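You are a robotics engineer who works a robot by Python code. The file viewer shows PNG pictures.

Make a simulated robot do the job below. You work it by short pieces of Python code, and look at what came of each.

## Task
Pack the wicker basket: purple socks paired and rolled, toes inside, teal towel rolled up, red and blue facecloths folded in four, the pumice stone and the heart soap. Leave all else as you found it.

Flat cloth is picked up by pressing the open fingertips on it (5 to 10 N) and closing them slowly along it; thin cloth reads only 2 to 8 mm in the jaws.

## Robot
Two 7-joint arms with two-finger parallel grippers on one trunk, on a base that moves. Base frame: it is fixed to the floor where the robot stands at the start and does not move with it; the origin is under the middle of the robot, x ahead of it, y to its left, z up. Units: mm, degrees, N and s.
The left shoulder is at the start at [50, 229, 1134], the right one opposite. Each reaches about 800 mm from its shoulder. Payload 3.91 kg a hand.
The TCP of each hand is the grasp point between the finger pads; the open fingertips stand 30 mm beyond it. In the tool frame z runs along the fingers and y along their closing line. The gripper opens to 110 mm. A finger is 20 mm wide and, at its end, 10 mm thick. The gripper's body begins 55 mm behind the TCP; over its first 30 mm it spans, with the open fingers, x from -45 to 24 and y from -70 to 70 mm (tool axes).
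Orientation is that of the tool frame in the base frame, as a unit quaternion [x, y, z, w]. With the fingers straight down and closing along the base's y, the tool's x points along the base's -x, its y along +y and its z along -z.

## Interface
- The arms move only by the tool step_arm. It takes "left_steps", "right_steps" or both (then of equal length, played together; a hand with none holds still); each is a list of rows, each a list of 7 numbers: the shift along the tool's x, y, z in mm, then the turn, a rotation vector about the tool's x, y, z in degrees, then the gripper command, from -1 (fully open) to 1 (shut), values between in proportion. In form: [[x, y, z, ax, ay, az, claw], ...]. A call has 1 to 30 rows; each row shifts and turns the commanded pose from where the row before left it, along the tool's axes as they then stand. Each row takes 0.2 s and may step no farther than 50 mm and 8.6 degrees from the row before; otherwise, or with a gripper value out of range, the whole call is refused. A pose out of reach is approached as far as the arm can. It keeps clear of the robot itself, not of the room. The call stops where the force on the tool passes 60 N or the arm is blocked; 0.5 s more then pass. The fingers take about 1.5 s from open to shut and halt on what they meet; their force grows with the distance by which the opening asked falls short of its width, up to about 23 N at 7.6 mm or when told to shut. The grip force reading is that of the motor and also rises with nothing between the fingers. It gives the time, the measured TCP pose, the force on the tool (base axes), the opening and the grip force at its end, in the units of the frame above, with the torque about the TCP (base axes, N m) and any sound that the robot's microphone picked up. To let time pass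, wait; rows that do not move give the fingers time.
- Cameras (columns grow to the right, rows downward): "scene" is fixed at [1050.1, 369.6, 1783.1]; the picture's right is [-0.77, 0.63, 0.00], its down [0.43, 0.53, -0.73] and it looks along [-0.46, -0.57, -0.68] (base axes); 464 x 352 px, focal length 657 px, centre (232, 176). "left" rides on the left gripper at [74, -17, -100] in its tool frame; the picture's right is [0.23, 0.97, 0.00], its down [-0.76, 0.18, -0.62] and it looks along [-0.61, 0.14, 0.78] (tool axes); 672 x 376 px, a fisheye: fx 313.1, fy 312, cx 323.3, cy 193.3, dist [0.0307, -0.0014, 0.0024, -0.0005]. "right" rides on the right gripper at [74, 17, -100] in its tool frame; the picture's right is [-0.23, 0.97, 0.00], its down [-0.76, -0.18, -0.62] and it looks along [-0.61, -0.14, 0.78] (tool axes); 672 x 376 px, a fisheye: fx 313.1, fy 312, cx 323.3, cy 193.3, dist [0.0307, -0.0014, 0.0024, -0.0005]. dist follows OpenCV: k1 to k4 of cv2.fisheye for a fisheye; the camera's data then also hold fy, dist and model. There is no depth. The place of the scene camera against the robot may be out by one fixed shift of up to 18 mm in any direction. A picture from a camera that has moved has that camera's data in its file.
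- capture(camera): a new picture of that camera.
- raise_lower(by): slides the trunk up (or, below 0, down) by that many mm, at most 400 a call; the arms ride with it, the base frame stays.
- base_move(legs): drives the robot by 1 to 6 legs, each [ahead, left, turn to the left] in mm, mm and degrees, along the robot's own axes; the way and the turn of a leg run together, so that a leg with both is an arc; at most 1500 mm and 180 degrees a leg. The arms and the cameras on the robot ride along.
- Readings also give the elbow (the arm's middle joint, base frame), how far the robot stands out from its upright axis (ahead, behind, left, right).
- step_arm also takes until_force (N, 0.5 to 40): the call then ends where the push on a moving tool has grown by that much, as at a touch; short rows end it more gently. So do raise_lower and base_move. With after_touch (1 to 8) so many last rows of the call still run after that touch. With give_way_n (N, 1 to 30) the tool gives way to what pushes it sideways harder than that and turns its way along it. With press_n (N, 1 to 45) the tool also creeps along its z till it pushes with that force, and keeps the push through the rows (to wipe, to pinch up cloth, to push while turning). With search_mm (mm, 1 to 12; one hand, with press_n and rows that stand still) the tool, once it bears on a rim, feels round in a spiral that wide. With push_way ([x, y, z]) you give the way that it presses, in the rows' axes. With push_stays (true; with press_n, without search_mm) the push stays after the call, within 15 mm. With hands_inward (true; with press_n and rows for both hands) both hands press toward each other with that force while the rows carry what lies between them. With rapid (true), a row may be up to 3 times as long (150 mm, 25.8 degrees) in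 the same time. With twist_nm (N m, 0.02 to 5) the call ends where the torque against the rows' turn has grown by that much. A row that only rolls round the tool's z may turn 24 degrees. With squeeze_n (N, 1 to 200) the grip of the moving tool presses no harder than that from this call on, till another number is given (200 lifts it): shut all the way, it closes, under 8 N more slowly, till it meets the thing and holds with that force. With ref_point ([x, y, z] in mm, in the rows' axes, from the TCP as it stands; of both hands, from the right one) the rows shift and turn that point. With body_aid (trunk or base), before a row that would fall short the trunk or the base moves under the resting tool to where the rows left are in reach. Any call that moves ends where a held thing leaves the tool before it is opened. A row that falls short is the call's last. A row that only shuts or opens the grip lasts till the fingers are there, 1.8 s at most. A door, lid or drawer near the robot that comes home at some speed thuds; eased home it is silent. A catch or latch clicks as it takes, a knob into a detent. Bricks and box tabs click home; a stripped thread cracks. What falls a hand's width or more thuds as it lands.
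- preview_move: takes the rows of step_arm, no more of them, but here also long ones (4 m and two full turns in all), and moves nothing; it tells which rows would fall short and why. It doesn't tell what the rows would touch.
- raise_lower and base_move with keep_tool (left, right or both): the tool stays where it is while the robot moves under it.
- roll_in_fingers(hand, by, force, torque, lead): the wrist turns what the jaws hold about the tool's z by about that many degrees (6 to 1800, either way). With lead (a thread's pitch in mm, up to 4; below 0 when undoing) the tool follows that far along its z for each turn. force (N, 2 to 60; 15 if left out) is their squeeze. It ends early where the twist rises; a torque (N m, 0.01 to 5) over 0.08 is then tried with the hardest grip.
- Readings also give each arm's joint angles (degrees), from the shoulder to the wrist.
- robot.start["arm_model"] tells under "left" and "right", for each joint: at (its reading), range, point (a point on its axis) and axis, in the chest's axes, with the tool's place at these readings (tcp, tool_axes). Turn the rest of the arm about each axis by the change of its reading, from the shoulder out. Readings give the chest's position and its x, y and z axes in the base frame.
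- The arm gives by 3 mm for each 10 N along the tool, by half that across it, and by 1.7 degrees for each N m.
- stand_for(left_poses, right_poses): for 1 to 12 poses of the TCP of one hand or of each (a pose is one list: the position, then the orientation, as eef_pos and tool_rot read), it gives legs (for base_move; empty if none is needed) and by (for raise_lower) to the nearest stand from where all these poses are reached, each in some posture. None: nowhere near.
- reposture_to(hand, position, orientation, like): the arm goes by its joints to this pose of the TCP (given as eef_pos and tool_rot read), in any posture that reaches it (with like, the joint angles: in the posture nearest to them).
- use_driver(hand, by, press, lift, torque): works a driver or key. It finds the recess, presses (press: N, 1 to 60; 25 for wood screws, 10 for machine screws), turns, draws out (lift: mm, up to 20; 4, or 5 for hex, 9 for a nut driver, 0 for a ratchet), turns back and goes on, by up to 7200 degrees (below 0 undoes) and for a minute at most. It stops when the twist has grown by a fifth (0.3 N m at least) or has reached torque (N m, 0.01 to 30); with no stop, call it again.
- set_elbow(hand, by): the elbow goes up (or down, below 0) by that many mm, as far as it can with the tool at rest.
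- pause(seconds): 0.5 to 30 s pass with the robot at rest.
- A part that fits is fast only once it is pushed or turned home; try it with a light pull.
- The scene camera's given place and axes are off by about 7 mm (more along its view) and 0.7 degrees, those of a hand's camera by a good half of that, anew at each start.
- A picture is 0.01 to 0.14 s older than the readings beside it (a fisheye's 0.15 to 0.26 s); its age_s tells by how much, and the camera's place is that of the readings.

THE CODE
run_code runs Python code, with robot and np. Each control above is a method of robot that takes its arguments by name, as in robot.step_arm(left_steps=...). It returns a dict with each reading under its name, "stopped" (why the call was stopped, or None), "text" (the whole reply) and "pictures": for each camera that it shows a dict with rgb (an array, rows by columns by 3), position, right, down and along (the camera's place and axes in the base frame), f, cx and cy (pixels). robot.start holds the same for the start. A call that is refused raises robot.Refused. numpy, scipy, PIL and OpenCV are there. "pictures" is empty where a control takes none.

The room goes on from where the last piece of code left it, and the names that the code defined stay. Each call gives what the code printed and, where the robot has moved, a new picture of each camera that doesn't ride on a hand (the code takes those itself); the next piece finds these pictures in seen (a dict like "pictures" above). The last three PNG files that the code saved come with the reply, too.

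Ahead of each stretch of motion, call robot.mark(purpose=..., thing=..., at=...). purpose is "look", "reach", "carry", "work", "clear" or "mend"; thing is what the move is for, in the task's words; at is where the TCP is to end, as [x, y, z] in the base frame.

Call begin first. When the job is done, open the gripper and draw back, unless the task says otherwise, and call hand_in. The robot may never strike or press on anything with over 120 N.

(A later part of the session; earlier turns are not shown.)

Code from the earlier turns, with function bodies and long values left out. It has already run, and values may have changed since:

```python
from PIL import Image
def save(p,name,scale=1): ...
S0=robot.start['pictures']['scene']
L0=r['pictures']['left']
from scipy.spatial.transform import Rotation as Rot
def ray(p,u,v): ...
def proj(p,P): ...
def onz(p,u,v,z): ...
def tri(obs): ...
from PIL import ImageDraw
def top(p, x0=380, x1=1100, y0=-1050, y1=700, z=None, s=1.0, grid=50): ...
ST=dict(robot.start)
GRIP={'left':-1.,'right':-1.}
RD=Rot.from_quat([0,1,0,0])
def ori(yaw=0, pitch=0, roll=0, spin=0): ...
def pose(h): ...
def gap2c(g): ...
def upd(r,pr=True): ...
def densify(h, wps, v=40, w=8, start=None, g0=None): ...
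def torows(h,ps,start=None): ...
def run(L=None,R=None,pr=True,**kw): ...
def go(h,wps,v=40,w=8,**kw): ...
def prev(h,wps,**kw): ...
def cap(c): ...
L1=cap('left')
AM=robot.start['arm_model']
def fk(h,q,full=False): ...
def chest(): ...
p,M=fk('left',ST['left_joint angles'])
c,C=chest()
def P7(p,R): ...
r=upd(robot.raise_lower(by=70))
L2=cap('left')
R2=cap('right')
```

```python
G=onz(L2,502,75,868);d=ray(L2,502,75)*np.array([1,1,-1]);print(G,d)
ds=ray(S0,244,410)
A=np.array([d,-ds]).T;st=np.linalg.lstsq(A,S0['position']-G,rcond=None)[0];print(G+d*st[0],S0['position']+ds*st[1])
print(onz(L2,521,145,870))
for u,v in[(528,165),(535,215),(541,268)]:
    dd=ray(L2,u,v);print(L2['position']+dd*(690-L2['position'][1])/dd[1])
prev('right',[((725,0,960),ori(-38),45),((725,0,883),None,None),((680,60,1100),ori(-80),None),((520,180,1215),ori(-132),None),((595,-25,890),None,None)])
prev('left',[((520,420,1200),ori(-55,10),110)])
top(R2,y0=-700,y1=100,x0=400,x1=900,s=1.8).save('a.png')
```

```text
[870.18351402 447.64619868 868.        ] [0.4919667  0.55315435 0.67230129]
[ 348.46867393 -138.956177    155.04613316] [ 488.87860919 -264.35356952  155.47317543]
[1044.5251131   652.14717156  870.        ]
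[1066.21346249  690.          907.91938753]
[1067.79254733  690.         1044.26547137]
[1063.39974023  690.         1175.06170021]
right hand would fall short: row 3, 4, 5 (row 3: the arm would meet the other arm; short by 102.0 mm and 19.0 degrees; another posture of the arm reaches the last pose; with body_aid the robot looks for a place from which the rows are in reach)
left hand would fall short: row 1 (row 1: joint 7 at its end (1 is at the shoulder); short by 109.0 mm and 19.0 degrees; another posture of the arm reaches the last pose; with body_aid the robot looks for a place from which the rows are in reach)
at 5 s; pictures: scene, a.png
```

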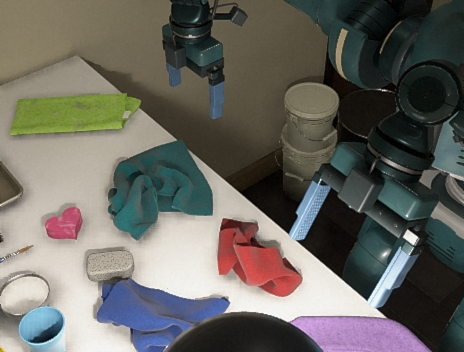

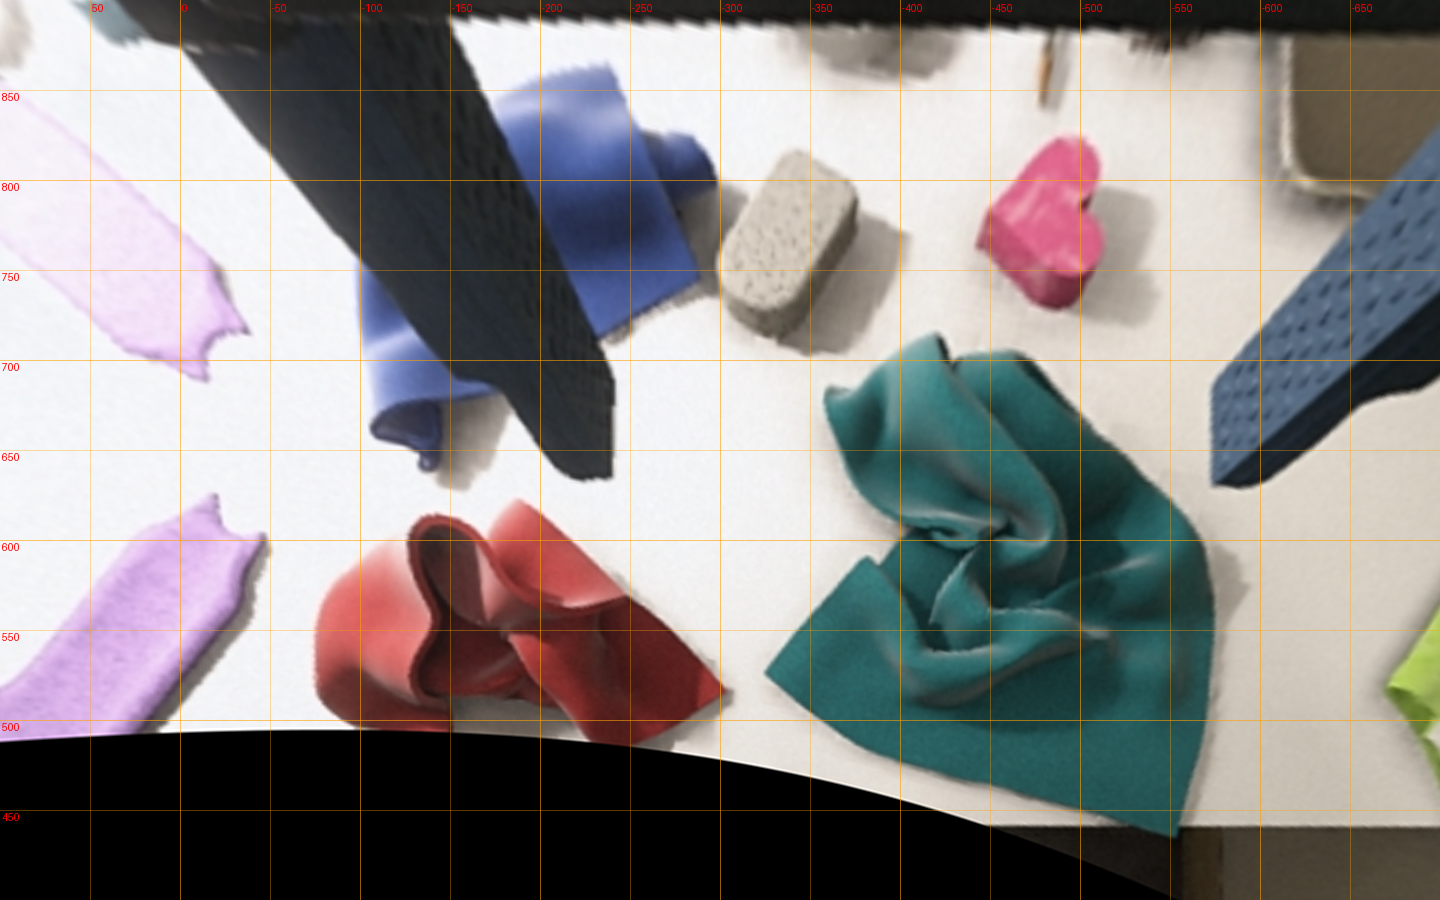

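```python
wl=[((560,370,1150),ori(-20,0),110)]
wr=[((722,-2,955),ori(-38),46)]
prev('left',wl)
robot.mark(purpose='reach',thing='purple socks',at=[722,-2,955])
pr_=densify('right',wr);pl_=densify('left',[wl[0]+(len(pr_)-3,)])
run(L=pl_,R=pr_)
L3=cap('left');R3=cap('right');save(L3,'l.png',2);save(R3,'r.png',2)
top(R3,y0=-100,y1=200,x0=600,x1=880,s=3).save('a.png')
```

```text
every row is in reach
t 7.8 stopped None
  left [ 559.8  370.  1151. ] F [0.0, 0.1, 0.1] gap 109.9 gf 0.0 q [ 120   78  -98  114  -75  108 -163]
  right [721.2  -2.  955.9] F [0.1, -0.1, -0.2] gap 46.0 gf 0.0 q [ 100    4 -118   68  -70   69  -84]
at 8 s; pictures: scene, l.png, r.png, a.png
```

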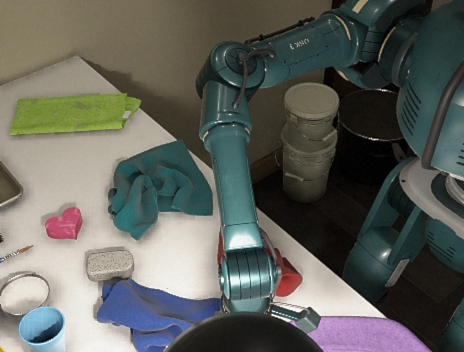

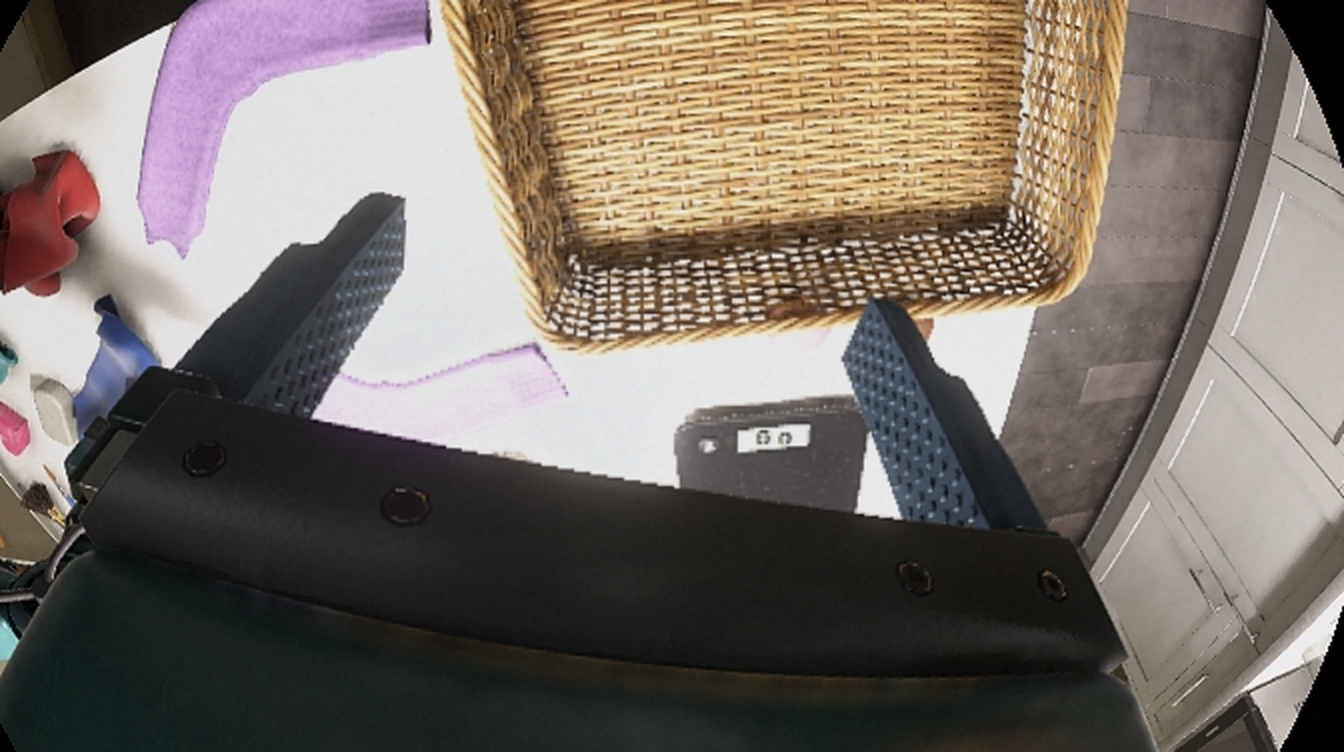

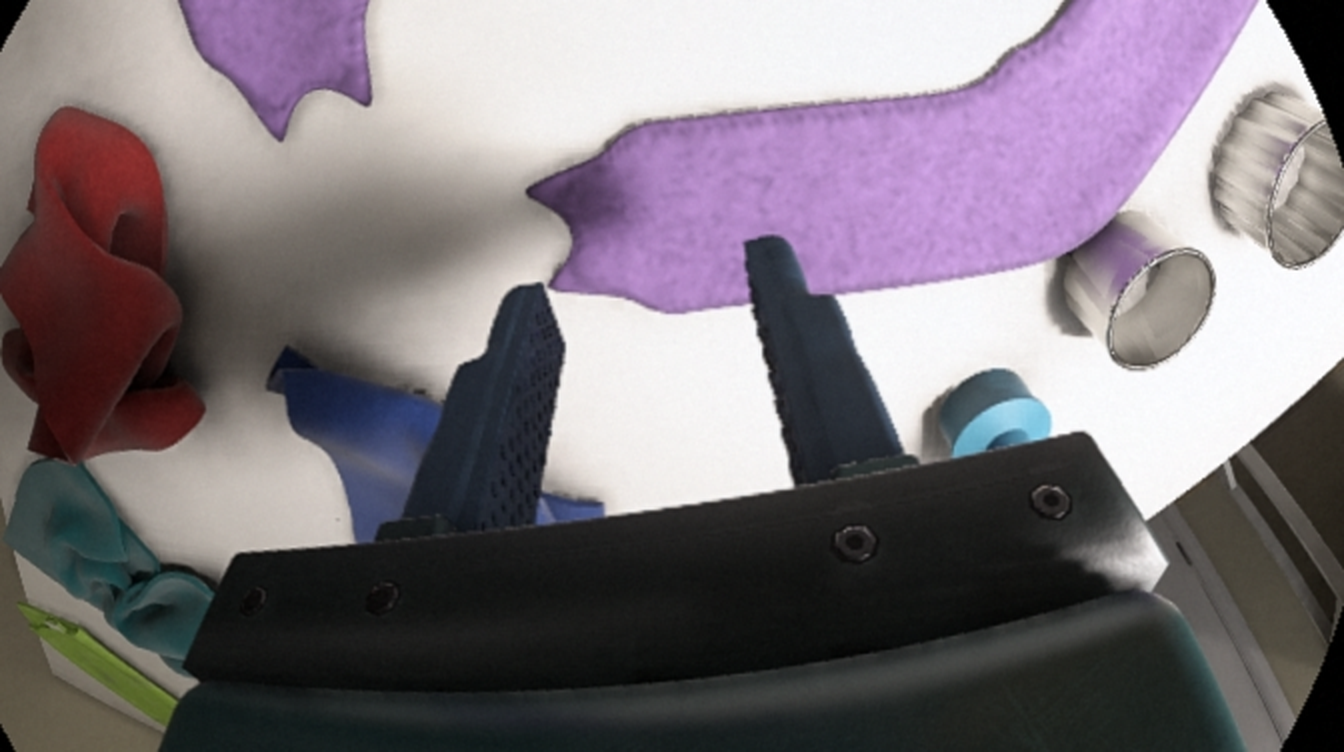

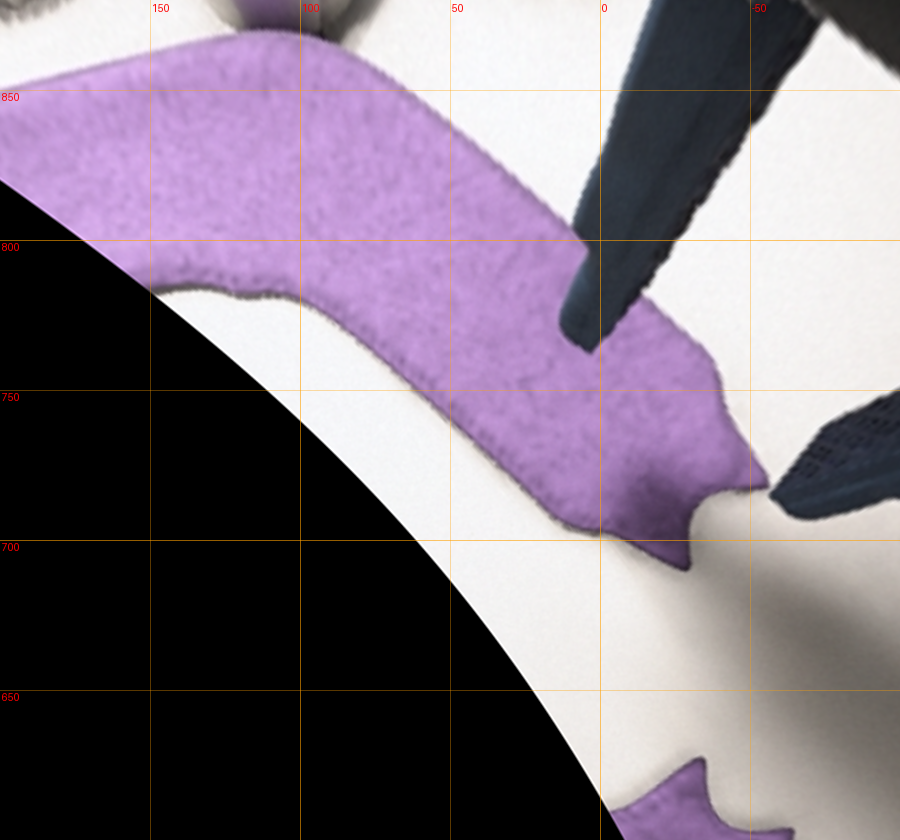

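```python
print(tri([(R3,527/2,190/2),(R2,1135/2,246/2),(L1,480/2,59/2)]))
print(tri([(R3,550/2,287/2),(R2,1106/2,279/2),(L1,451/2,82/2)]))
print(tri([(R3,279/2,140/2),(R2,1116/2,148/2),(L0,537/2,352/2),(L3,148/2,243/2)]))
print(tri([(R3,369/2,105/2),(R2,1141/2,172/2),(L0,573/2,385/2),(L3,183/2,259/2)]))
top(R3,y0=-100,y1=200,x0=600,x1=880,s=3,z=862).save('a.png')
top(L3,y0=-100,y1=700,x0=420,x1=880,s=1.7,z=862).save('b.png')
```

```text
(array([686.2, -19.6, 859.7]), [6.7, 2.2, 5.8])
(array([713.1, -44.4, 861.2]), [6.9, 1.3, 6.0])
(array([599.9, -54.2, 857.7]), [8.4, 4.3, 2.5, 6.1])
(array([623. , -25.5, 856.1]), [8.9, 4.5, 1.7, 6.2])
at 8 s; pictures: a.png, b.png
```

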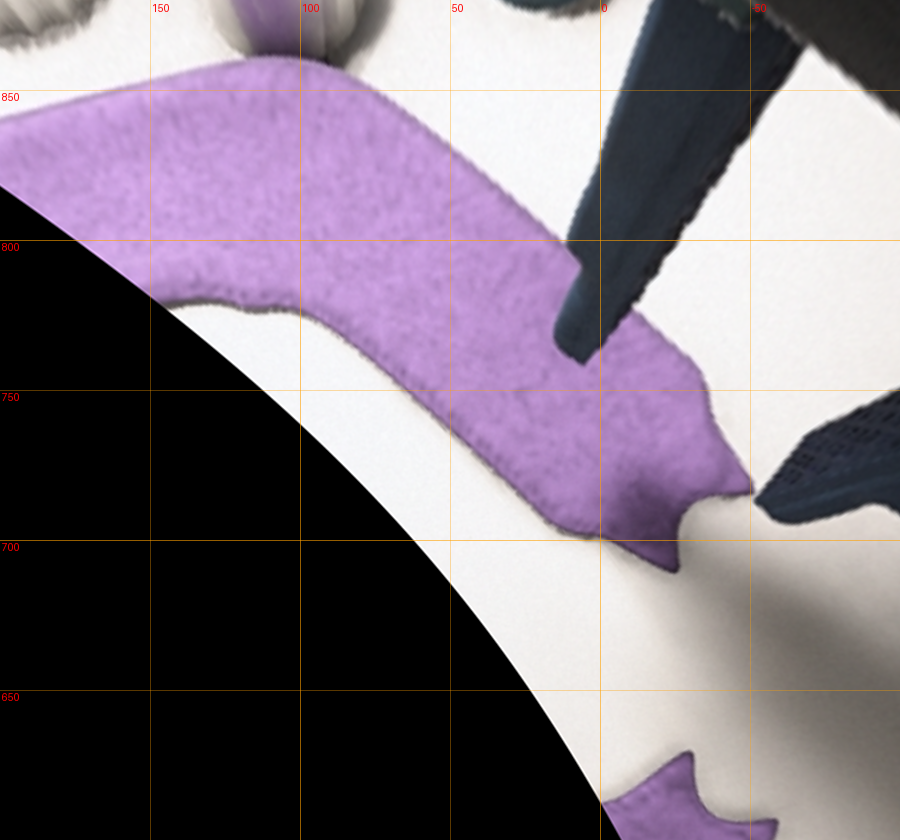

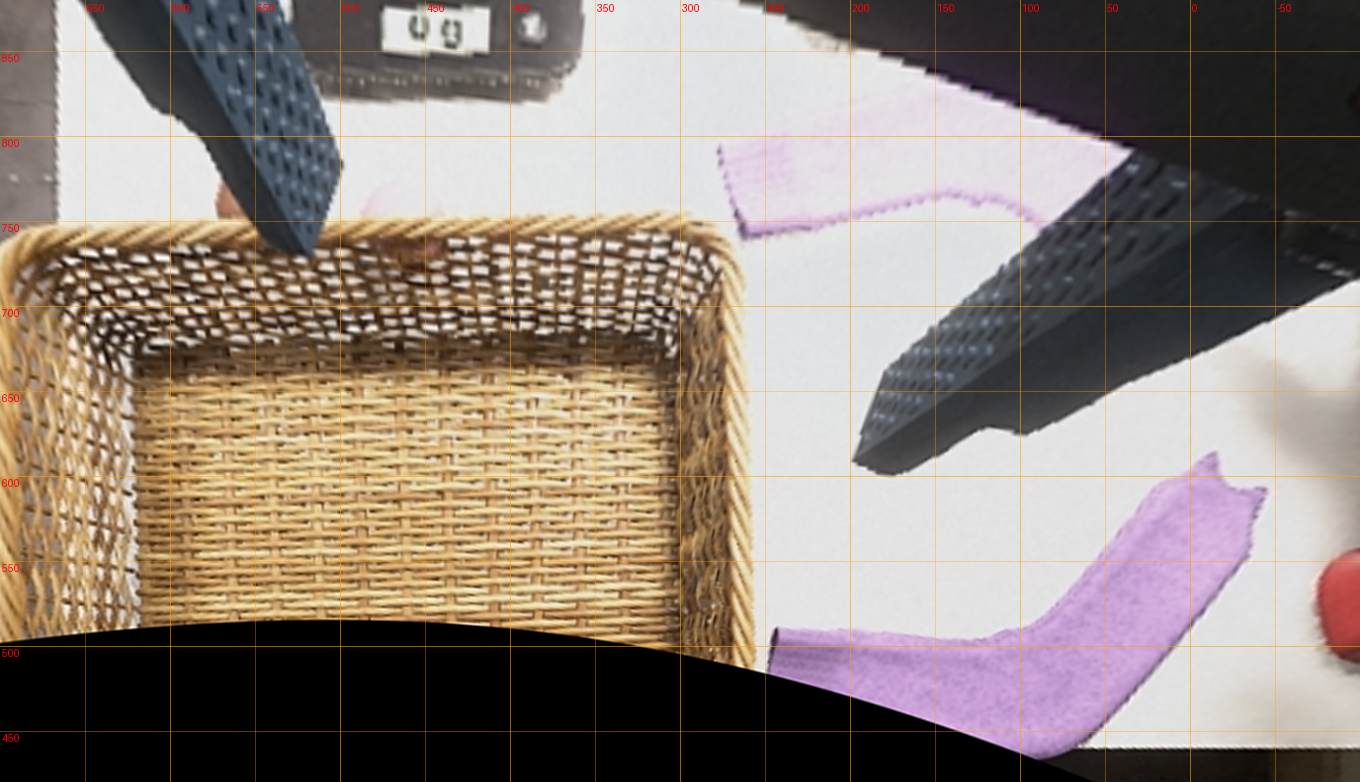

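```python
def still(h,n,g=None):
    p,R=pose(h);g0=GRIP[h];g1=g0 if g is None else gap2c(g)
    return [(p,R,g0+(g1-g0)*(i+1)/n) for i in range(n)]
def H(h,ps): return {('L' if h=='left' else 'R'):ps}
robot.mark(purpose='reach',thing='purple socks',at=[731,-8,885])
go('right',[((731,-8,905),ori(-39),42)],v=30)
go('right',[((731,-8,875),None,None)],v=5,until_force=4)
R4=cap('right');save(R4,'r0.png',2)
run(R=still('right',7,0)+[(*pose('right'),1.)]*2,press_n=6)
R5=cap('right');save(R5,'r.png',2)
```

```text
t 8.7 stopped None
  left [ 559.9  370.1 1150.9] F [-0.1, 0.1, 0.0] gap 109.9 gf 0.0 q [ 120   78  -98  114  -75  108 -163]
  right [731.9  -8.4 904.8] F [0.0, 0.3, 0.1] gap 41.6 gf 0.0 q [  93    2 -120   62  -72   66  -86]
t 10.2 stopped stopped in row 5 (right hand): the force on the tool changed by as much as was asked; the commanded pose now lies on the row's line, as far along as the tool got
  left [ 559.5  370.2 1150.8] F [-0.1, 0.1, -0.1] gap 109.9 gf 0.1 q [ 120   78  -98  114  -75  108 -163]
  right [731.7  -7.9 890.6] F [0.6, 0.0, 1.0] gap 41.6 gf 0.0 q [  91    2 -120   60  -73   65  -86]
t 13.8 stopped None
  left [ 559.6  370.2 1151. ] F [0.0, 0.2, -0.1] gap 109.9 gf 0.0 q [ 120   78  -98  114  -75  108 -163]
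  right [731.4  -7.2 889.4] F [0.5, 0.7, 6.3] gap 3.5 gf 22.7 q [  91    2 -120   60  -73   65  -86]
at 14 s; pictures: scene, r0.png, r.png
```

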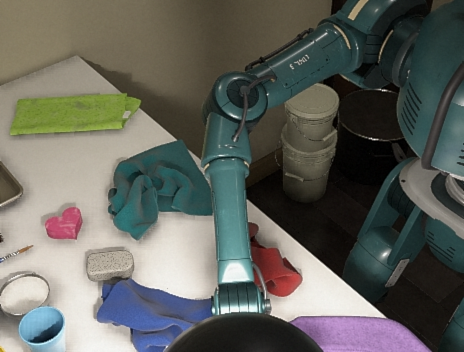

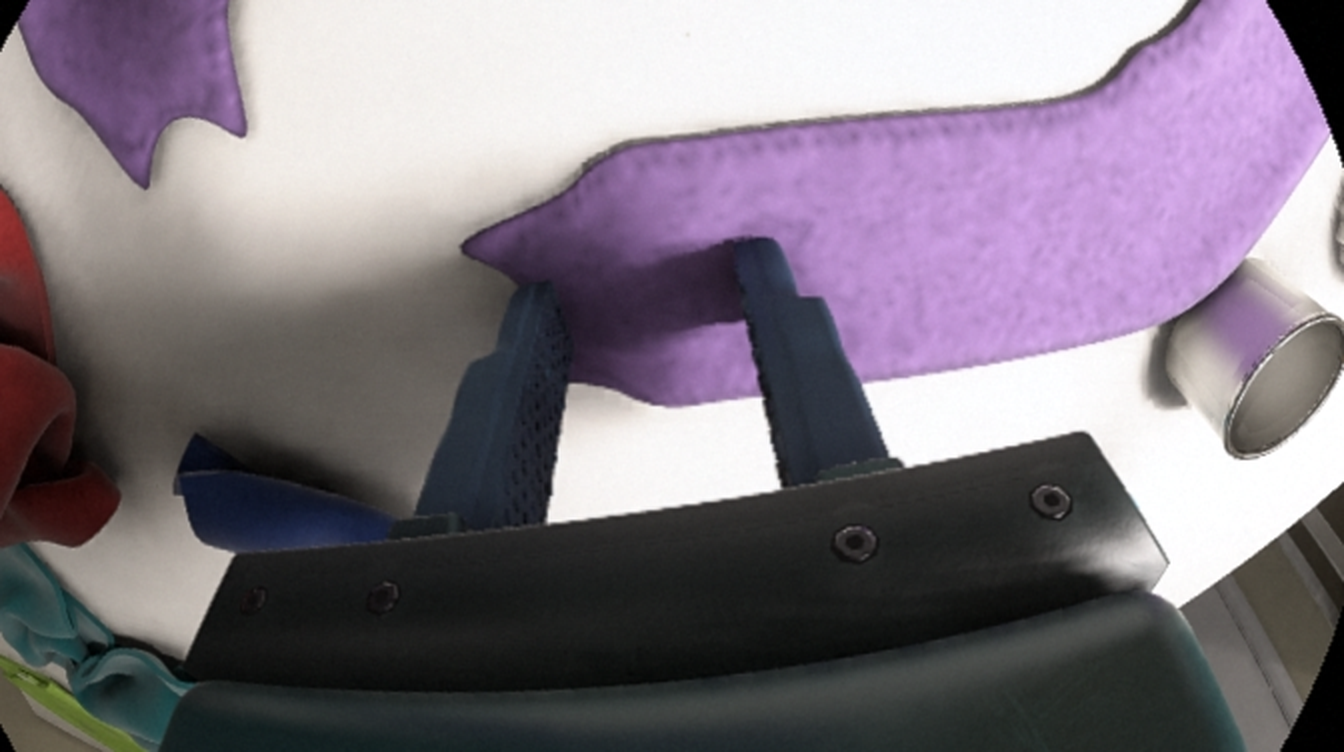

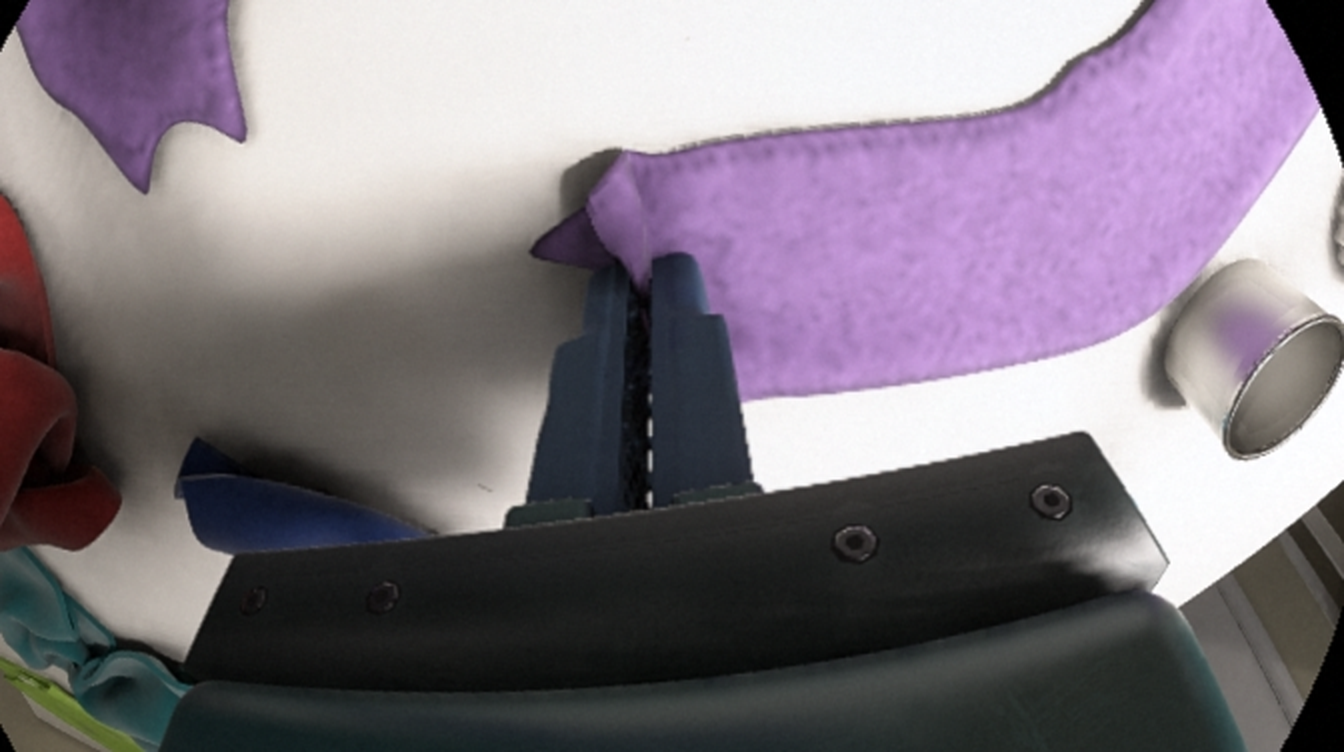

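```python
ZT=857.
def prev2(L=None,R=None):
    n=max(len(L or []),len(R or []));kw={}
    for h,ps in (('left',L),('right',R)):
        if ps:
            ps=list(ps)+[ps[-1]]*(n-len(ps))
            idx=sorted(set(np.linspace(0,n-1,min(n,30)).round().astype(int)))
            kw[h+'_steps']=torows(h,[ps[i] for i in idx])
    r=robot.preview_move(**kw);print('PREV',r['text']);return 'every row is in reach' in r['text']
pr_=densify('right',[((725,0,950),None,None),((690,70,1100),ori(-60),None),((610,150,1210),ori(-100),None),((540,190,1215),ori(-132),None)],v=32,w=7)
pl_=densify('left',[((540,480,1090),ori(-5,0,-25),110,10)])
if prev2(pl_,pr_):
    robot.mark(purpose='carry',thing='purple socks',at=[540,190,1215])
    run(pl_,pr_)
    L4=cap('left');R6=cap('right');save(L4,'l.png',2);save(R6,'r.png',2)
```

```text
PREV left hand would fall short: row 7, 10 (row 7: joint 7 at its end (1 is at the shoulder); short by 12.0 mm and 3.0 degrees; another posture of the arm reaches the last pose; with body_aid the robot looks for a place from which the rows are in reach)
at 14 s; pictures: scene
```

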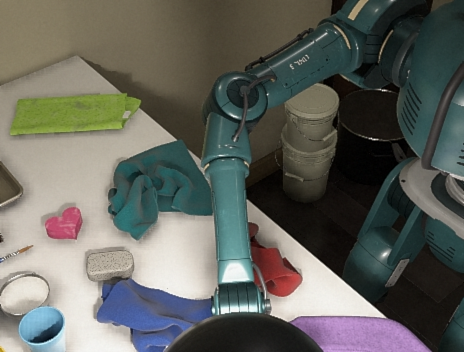

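```python
for cand in [((500,450,1090),ori(10,-10,-30)),((520,450,1090),ori(20,-15,-30)),((540,450,1090),ori(25,-20,-30))]:
    pl_=densify('left',[cand+(110,10)])
    if prev2(pl_,pr_):
        robot.mark(purpose='carry',thing='purple socks',at=[540,190,1215])
        run(pl_,pr_)
        L4=cap('left');R6=cap('right');save(L4,'l.png',2);save(R6,'r.png',2)
        break
```

```text
PREV every row is in reach
t 18.6 stopped None
  left [ 500.4  450.  1090.2] F [0.1, 0.0, 0.2] gap 109.9 gf 0.0 q [ 114   99 -101  101  -59  104 -163]
  right [ 540.1  188.9 1212.1] F [0.5, 0.1, -0.2] gap 3.2 gf 23.3 q [126 -20 -93  60 -53  94  33]
at 19 s; pictures: scene, l.png, r.png
```

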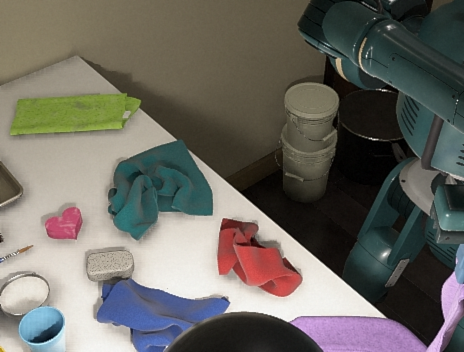

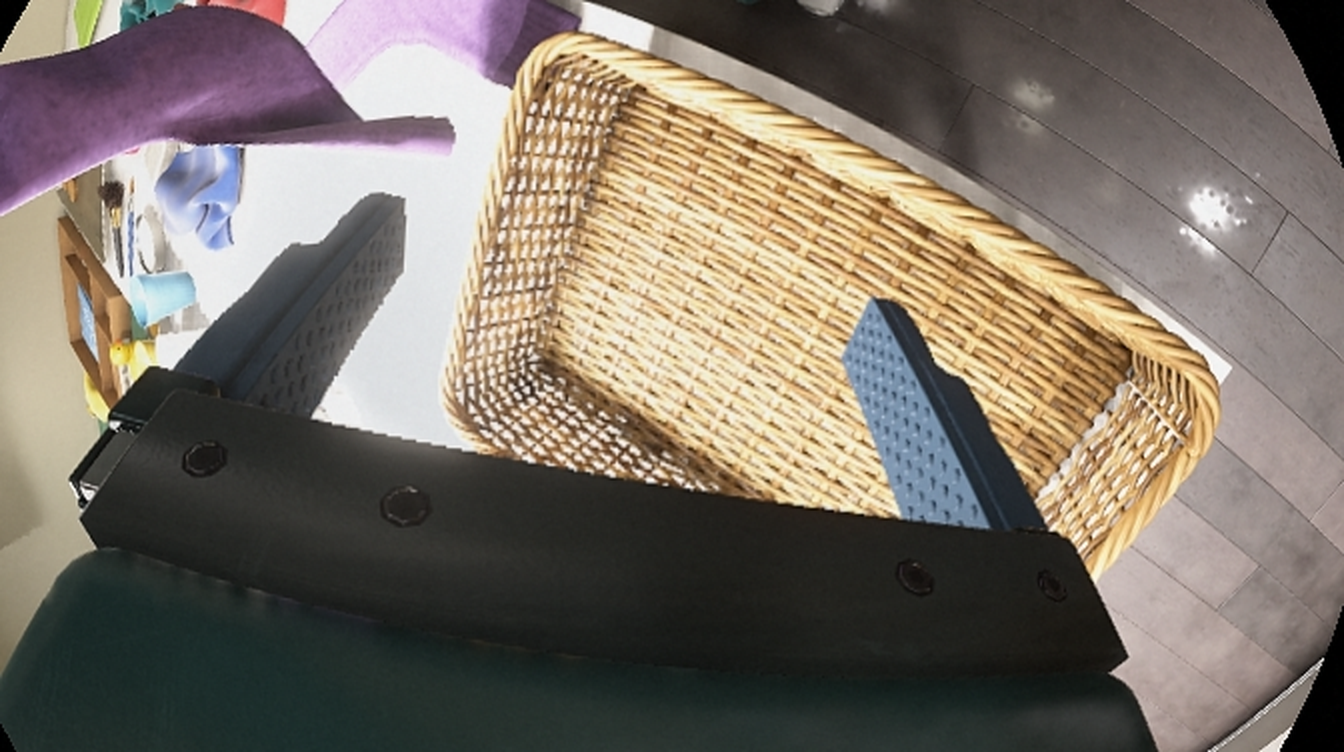

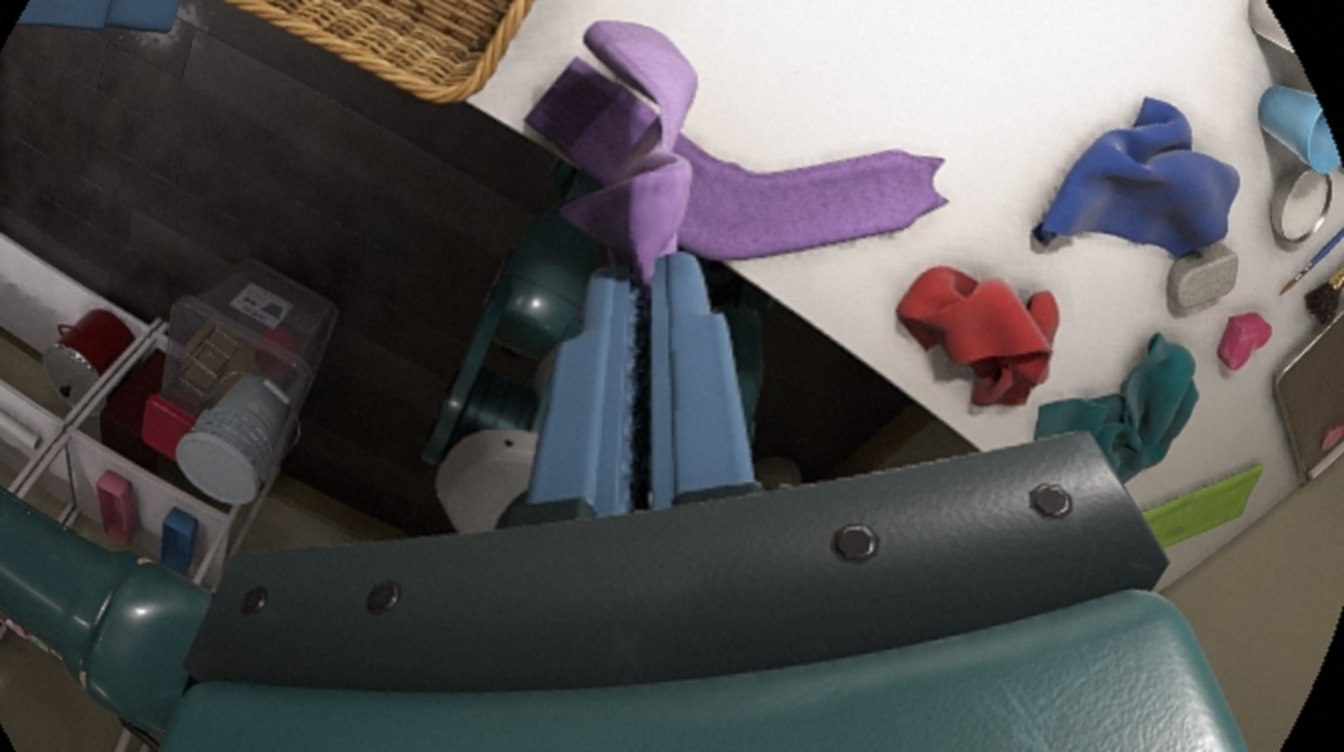

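```python
def crop(p,u0,v0,u1,v1,s=6,grid=10,gamma=1.0):
    a=p['rgb'][v0:v1,u0:u1]
    if gamma!=1: a=(255*(a/255.)**gamma).astype(np.uint8)
    im=Image.fromarray(a).resize(((u1-u0)*s,(v1-v0)*s),Image.BICUBIC)
    d=ImageDraw.Draw(im,'RGBA')
    if grid:
        for u in range(-(-u0//grid)*grid,u1,grid):
            d.line([((u-u0+.5)*s,0),((u-u0+.5)*s,8)],fill=(255,255,0,255));d.text(((u-u0)*s,9),str(u),fill=(255,0,0,255))
        for v in range(-(-v0//grid)*grid,v1,grid):
            d.line([(0,(v-v0+.5)*s),(8,(v-v0+.5)*s)],fill=(255,255,0,255));d.text((9,(v-v0)*s),str(v),fill=(255,0,0,255))
    return im
def side(*ims):
    W=sum(i.width for i in ims);Hh=max(i.height for i in ims);o=Image.new('RGB',(W,Hh));x=0
    for i in ims:o.paste(i,(x,0));x+=i.width
    return o
side(crop(R6,250,0,380,140,6),crop(seen['scene'],400,180,464,352,5)).save('a.png')
crop(L4,0,0,300,120,4,20).save('b.png')
top(R6,y0=-100,y1=320,x0=400,x1=700,s=3,z=862).save('c.png')
for u,v in[(226,59),(227,77)]:
    print([np.round(onz(L4,u,v,z)) for z in (880,900,920)])
for u,v in[(293,22),(297,12),(329,52)]:
    print([np.round(onz(R6,u,v,z)) for z in (880,900,920)])
```

```text
[array([540., 194., 880.]), array([534., 212., 900.]), array([528., 230., 920.])]
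[array([563., 204., 880.]), array([555., 222., 900.]), array([547., 239., 920.])]
[array([535., 232., 880.]), array([538., 232., 900.]), array([541., 232., 920.])]
[array([549., 235., 880.]), array([551., 235., 900.]), array([554., 235., 920.])]
[array([527., 168., 880.]), array([530., 171., 900.]), array([534., 174., 920.])]
at 19 s; pictures: a.png, b.png, c.png
```

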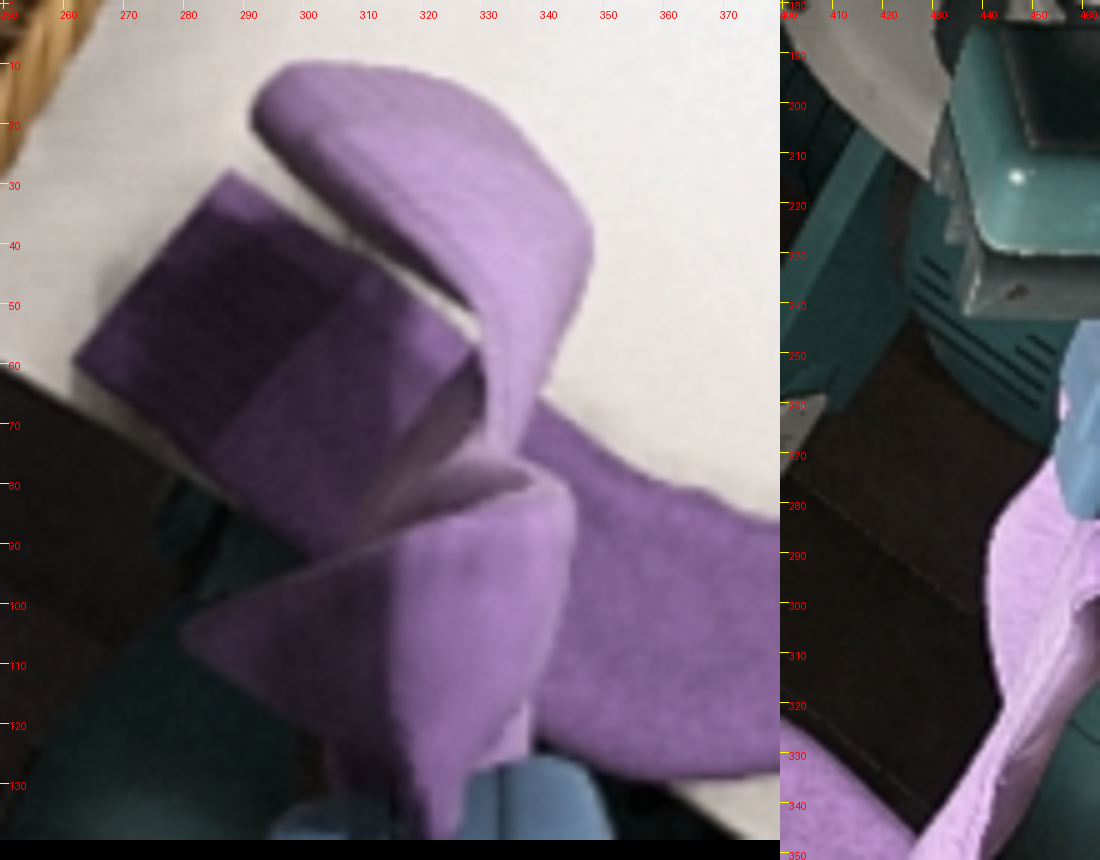

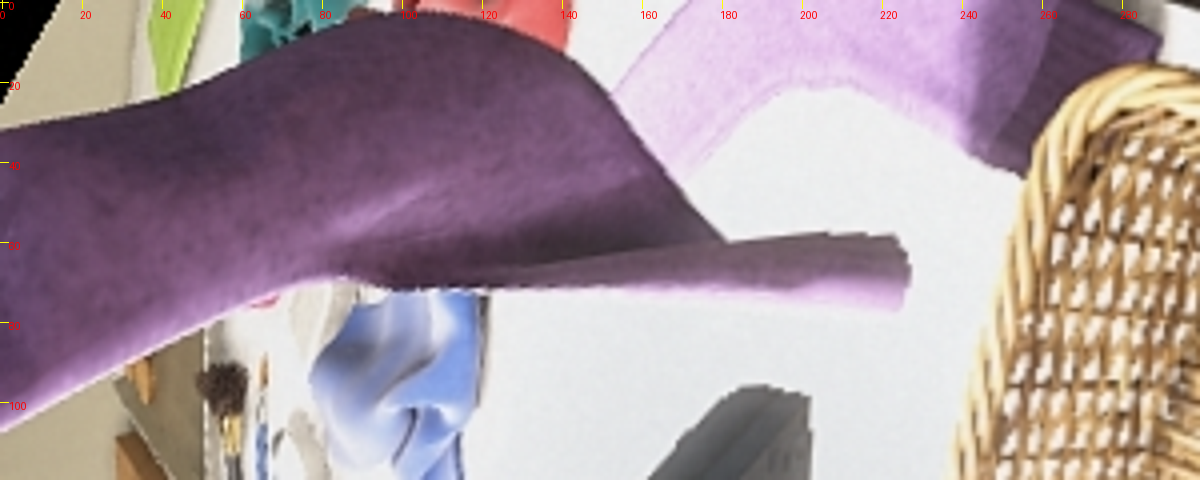

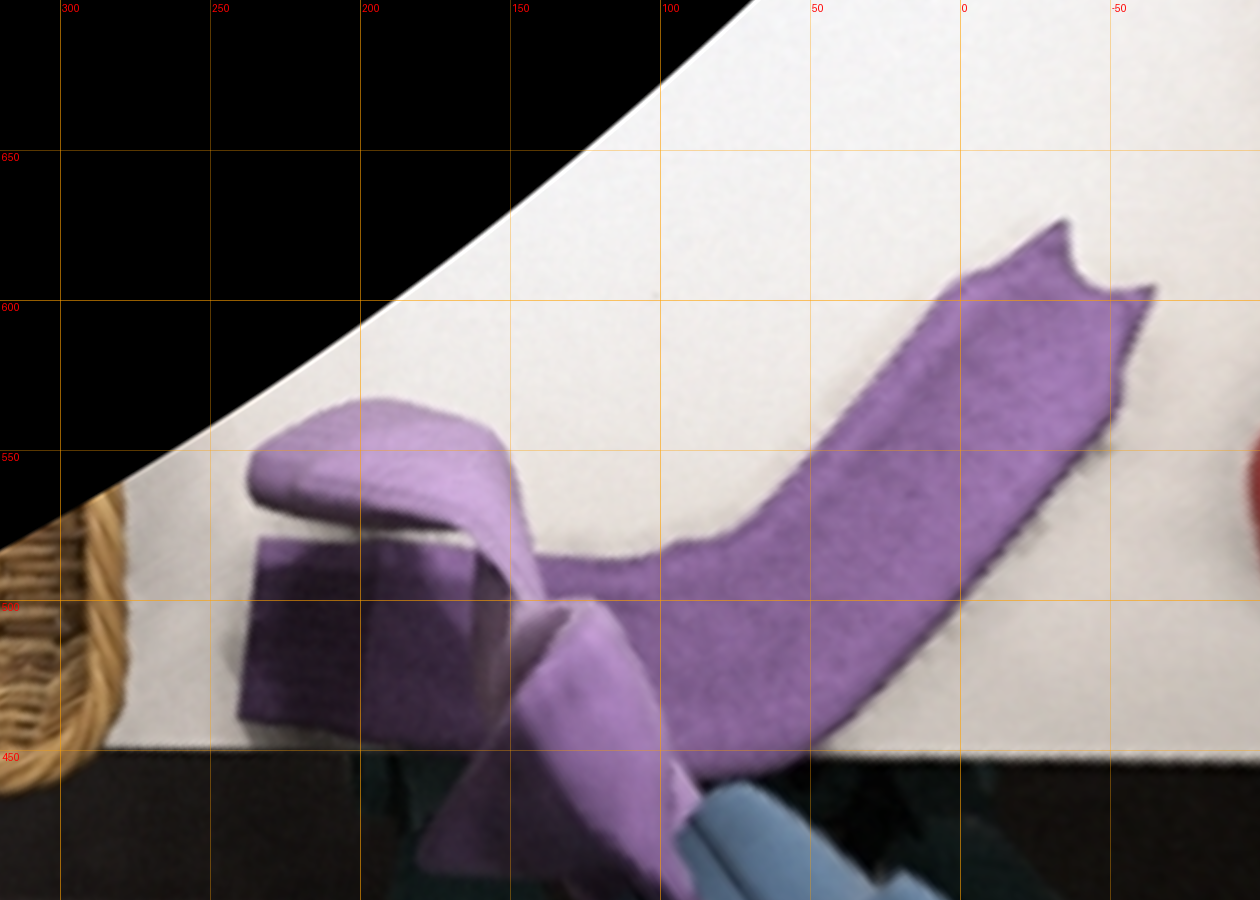

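```python
pr_=densify('right',[((490,195,1205),ori(-195),None),((488,190,1185),None,None)],v=15,w=6)
if prev2(None,pr_):
    robot.mark(purpose='carry',thing='purple socks',at=[488,190,1185])
    run(None,pr_)
    L5=cap('left');R7=cap('right');crop(L5,0,0,330,160,4,20).save('l.png');save(R7,'r.png',2)
    top(R7,y0=-100,y1=320,x0=400,x1=700,s=3,z=862).save('c.png')
```

```text
PREV every row is in reach
t 24.4 stopped None
  left [ 500.3  450.1 1090.2] F [0.0, 0.2, 0.0] gap 109.9 gf 0.1 q [ 113   99 -102  101  -59  104 -163]
  right [ 488.7  189.9 1185.8] F [0.2, 0.2, -0.1] gap 3.2 gf 22.8 q [128 -19 -92  74 -52  87 105]
at 24 s; pictures: scene, l.png, r.png, c.png
```

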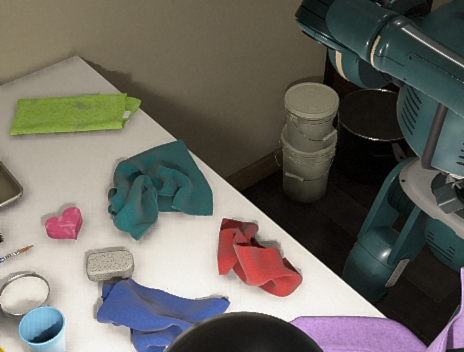

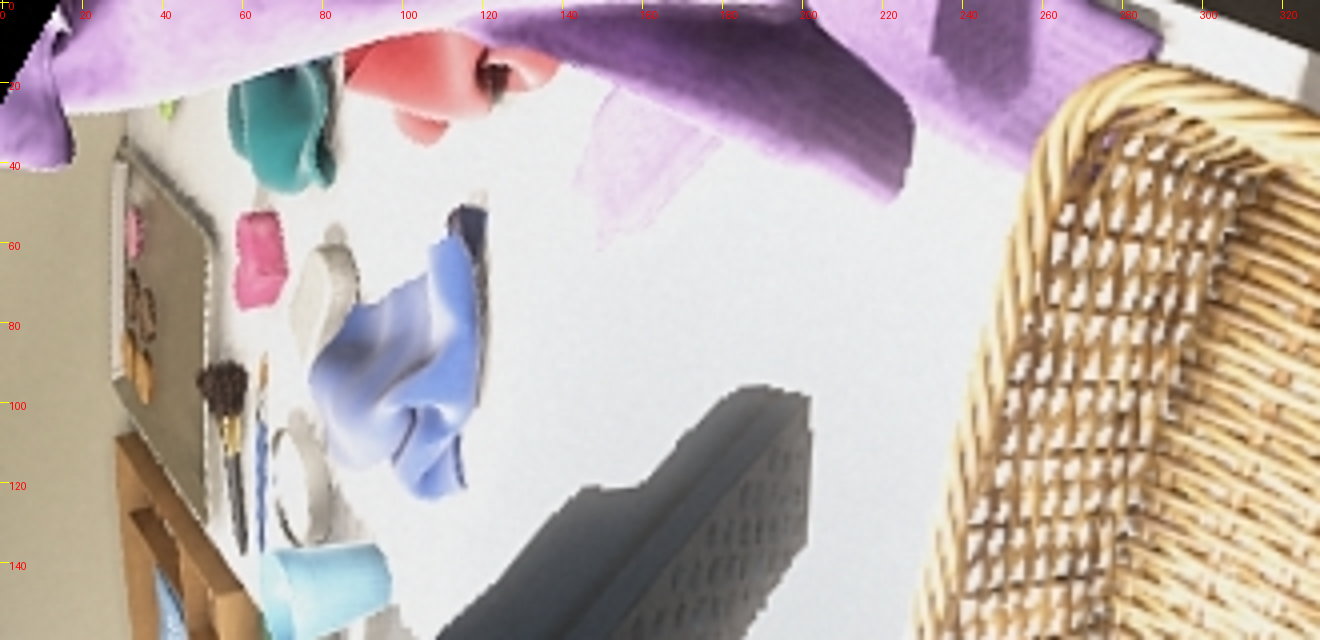

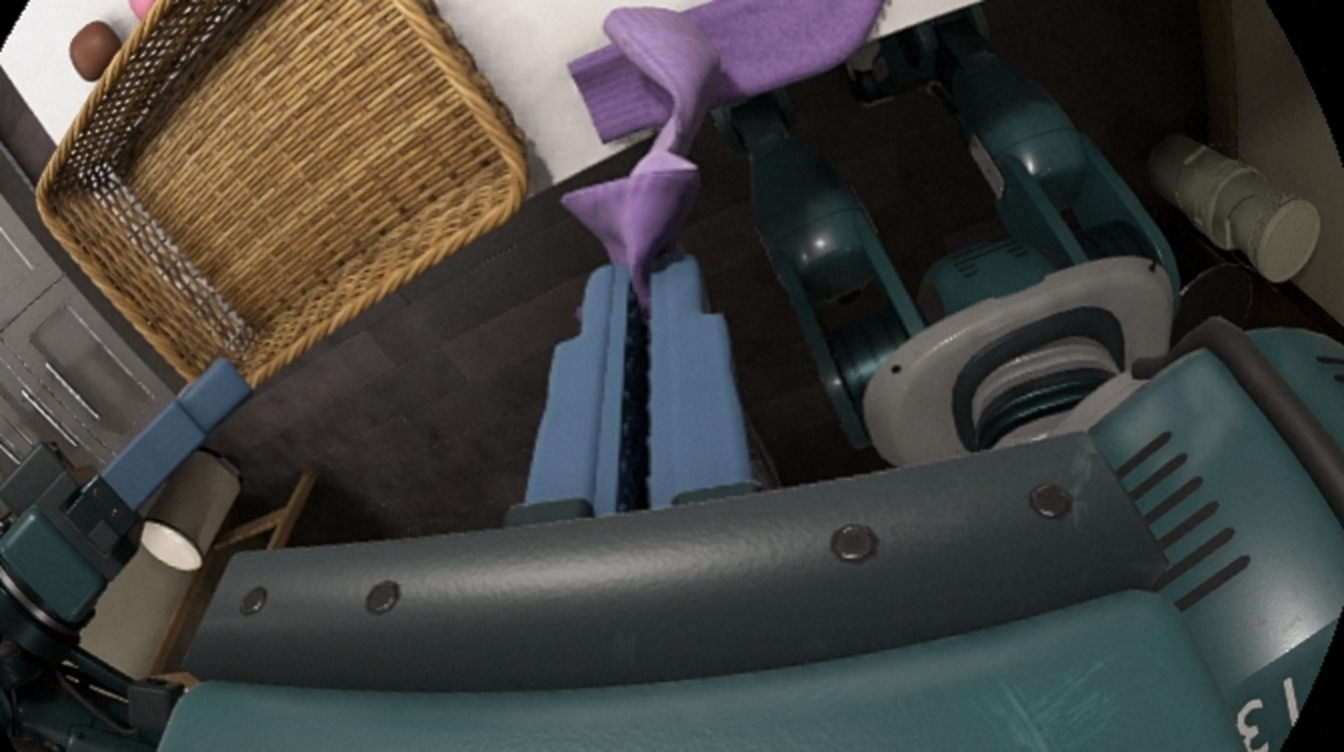

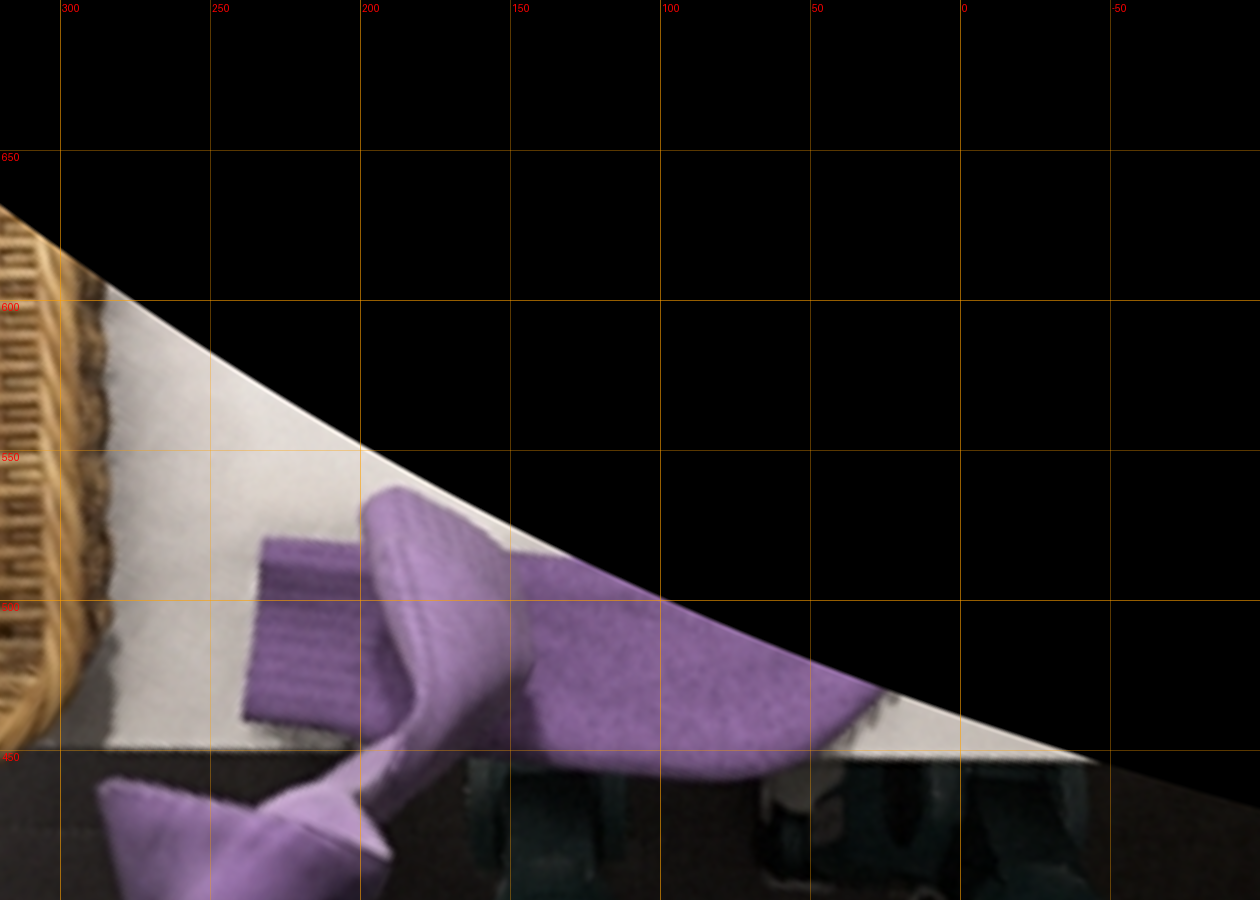

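```python
print(tri([(L5,223,49),(R7,305,12)]))
for yy in (235,225,215):
    pr_=densify('right',[((488,yy,1185),ori(-212),None),((488,yy-5,1160),None,None),((488,yy-45,1125),None,None),((492,yy-110,1075),ori(-195),None)],v=14,w=6)
    if prev2(None,pr_):
        robot.mark(purpose='carry',thing='purple socks',at=[492,yy-110,1075])
        run(None,pr_)
        L5=cap('left');R7=cap('right');crop(L5,0,0,330,160,4,20).save('l.png');save(R7,'r.png',2)
        top(R7,y0=-100,y1=320,x0=400,x1=700,s=3,z=862).save('c.png')
        break
```

```text
(array([529.5, 191.2, 887.5]), [2.1, 2.1])
PREV right hand would fall short: row 2, 3, 4 (row 2: the arm would meet the robot's body; short by 5.0 mm and 2.0 degrees; another posture of the arm reaches the last pose; with body_aid the robot looks for a place from which the rows are in reach)
PREV right hand would fall short: row 2, 3 (row 2: the arm would meet the robot's body; short by 6.0 mm and 3.0 degrees; another posture of the arm reaches the last pose; with body_aid the robot looks for a place from which the rows are in reach)
PREV right hand would fall short: row 3 (row 3: the arm would meet the robot's body; short by 8.0 mm and 5.0 degrees; another posture of the arm reaches the last pose; with body_aid the robot looks for a place from which the rows are in reach)
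at 25 s; pictures: scene
```

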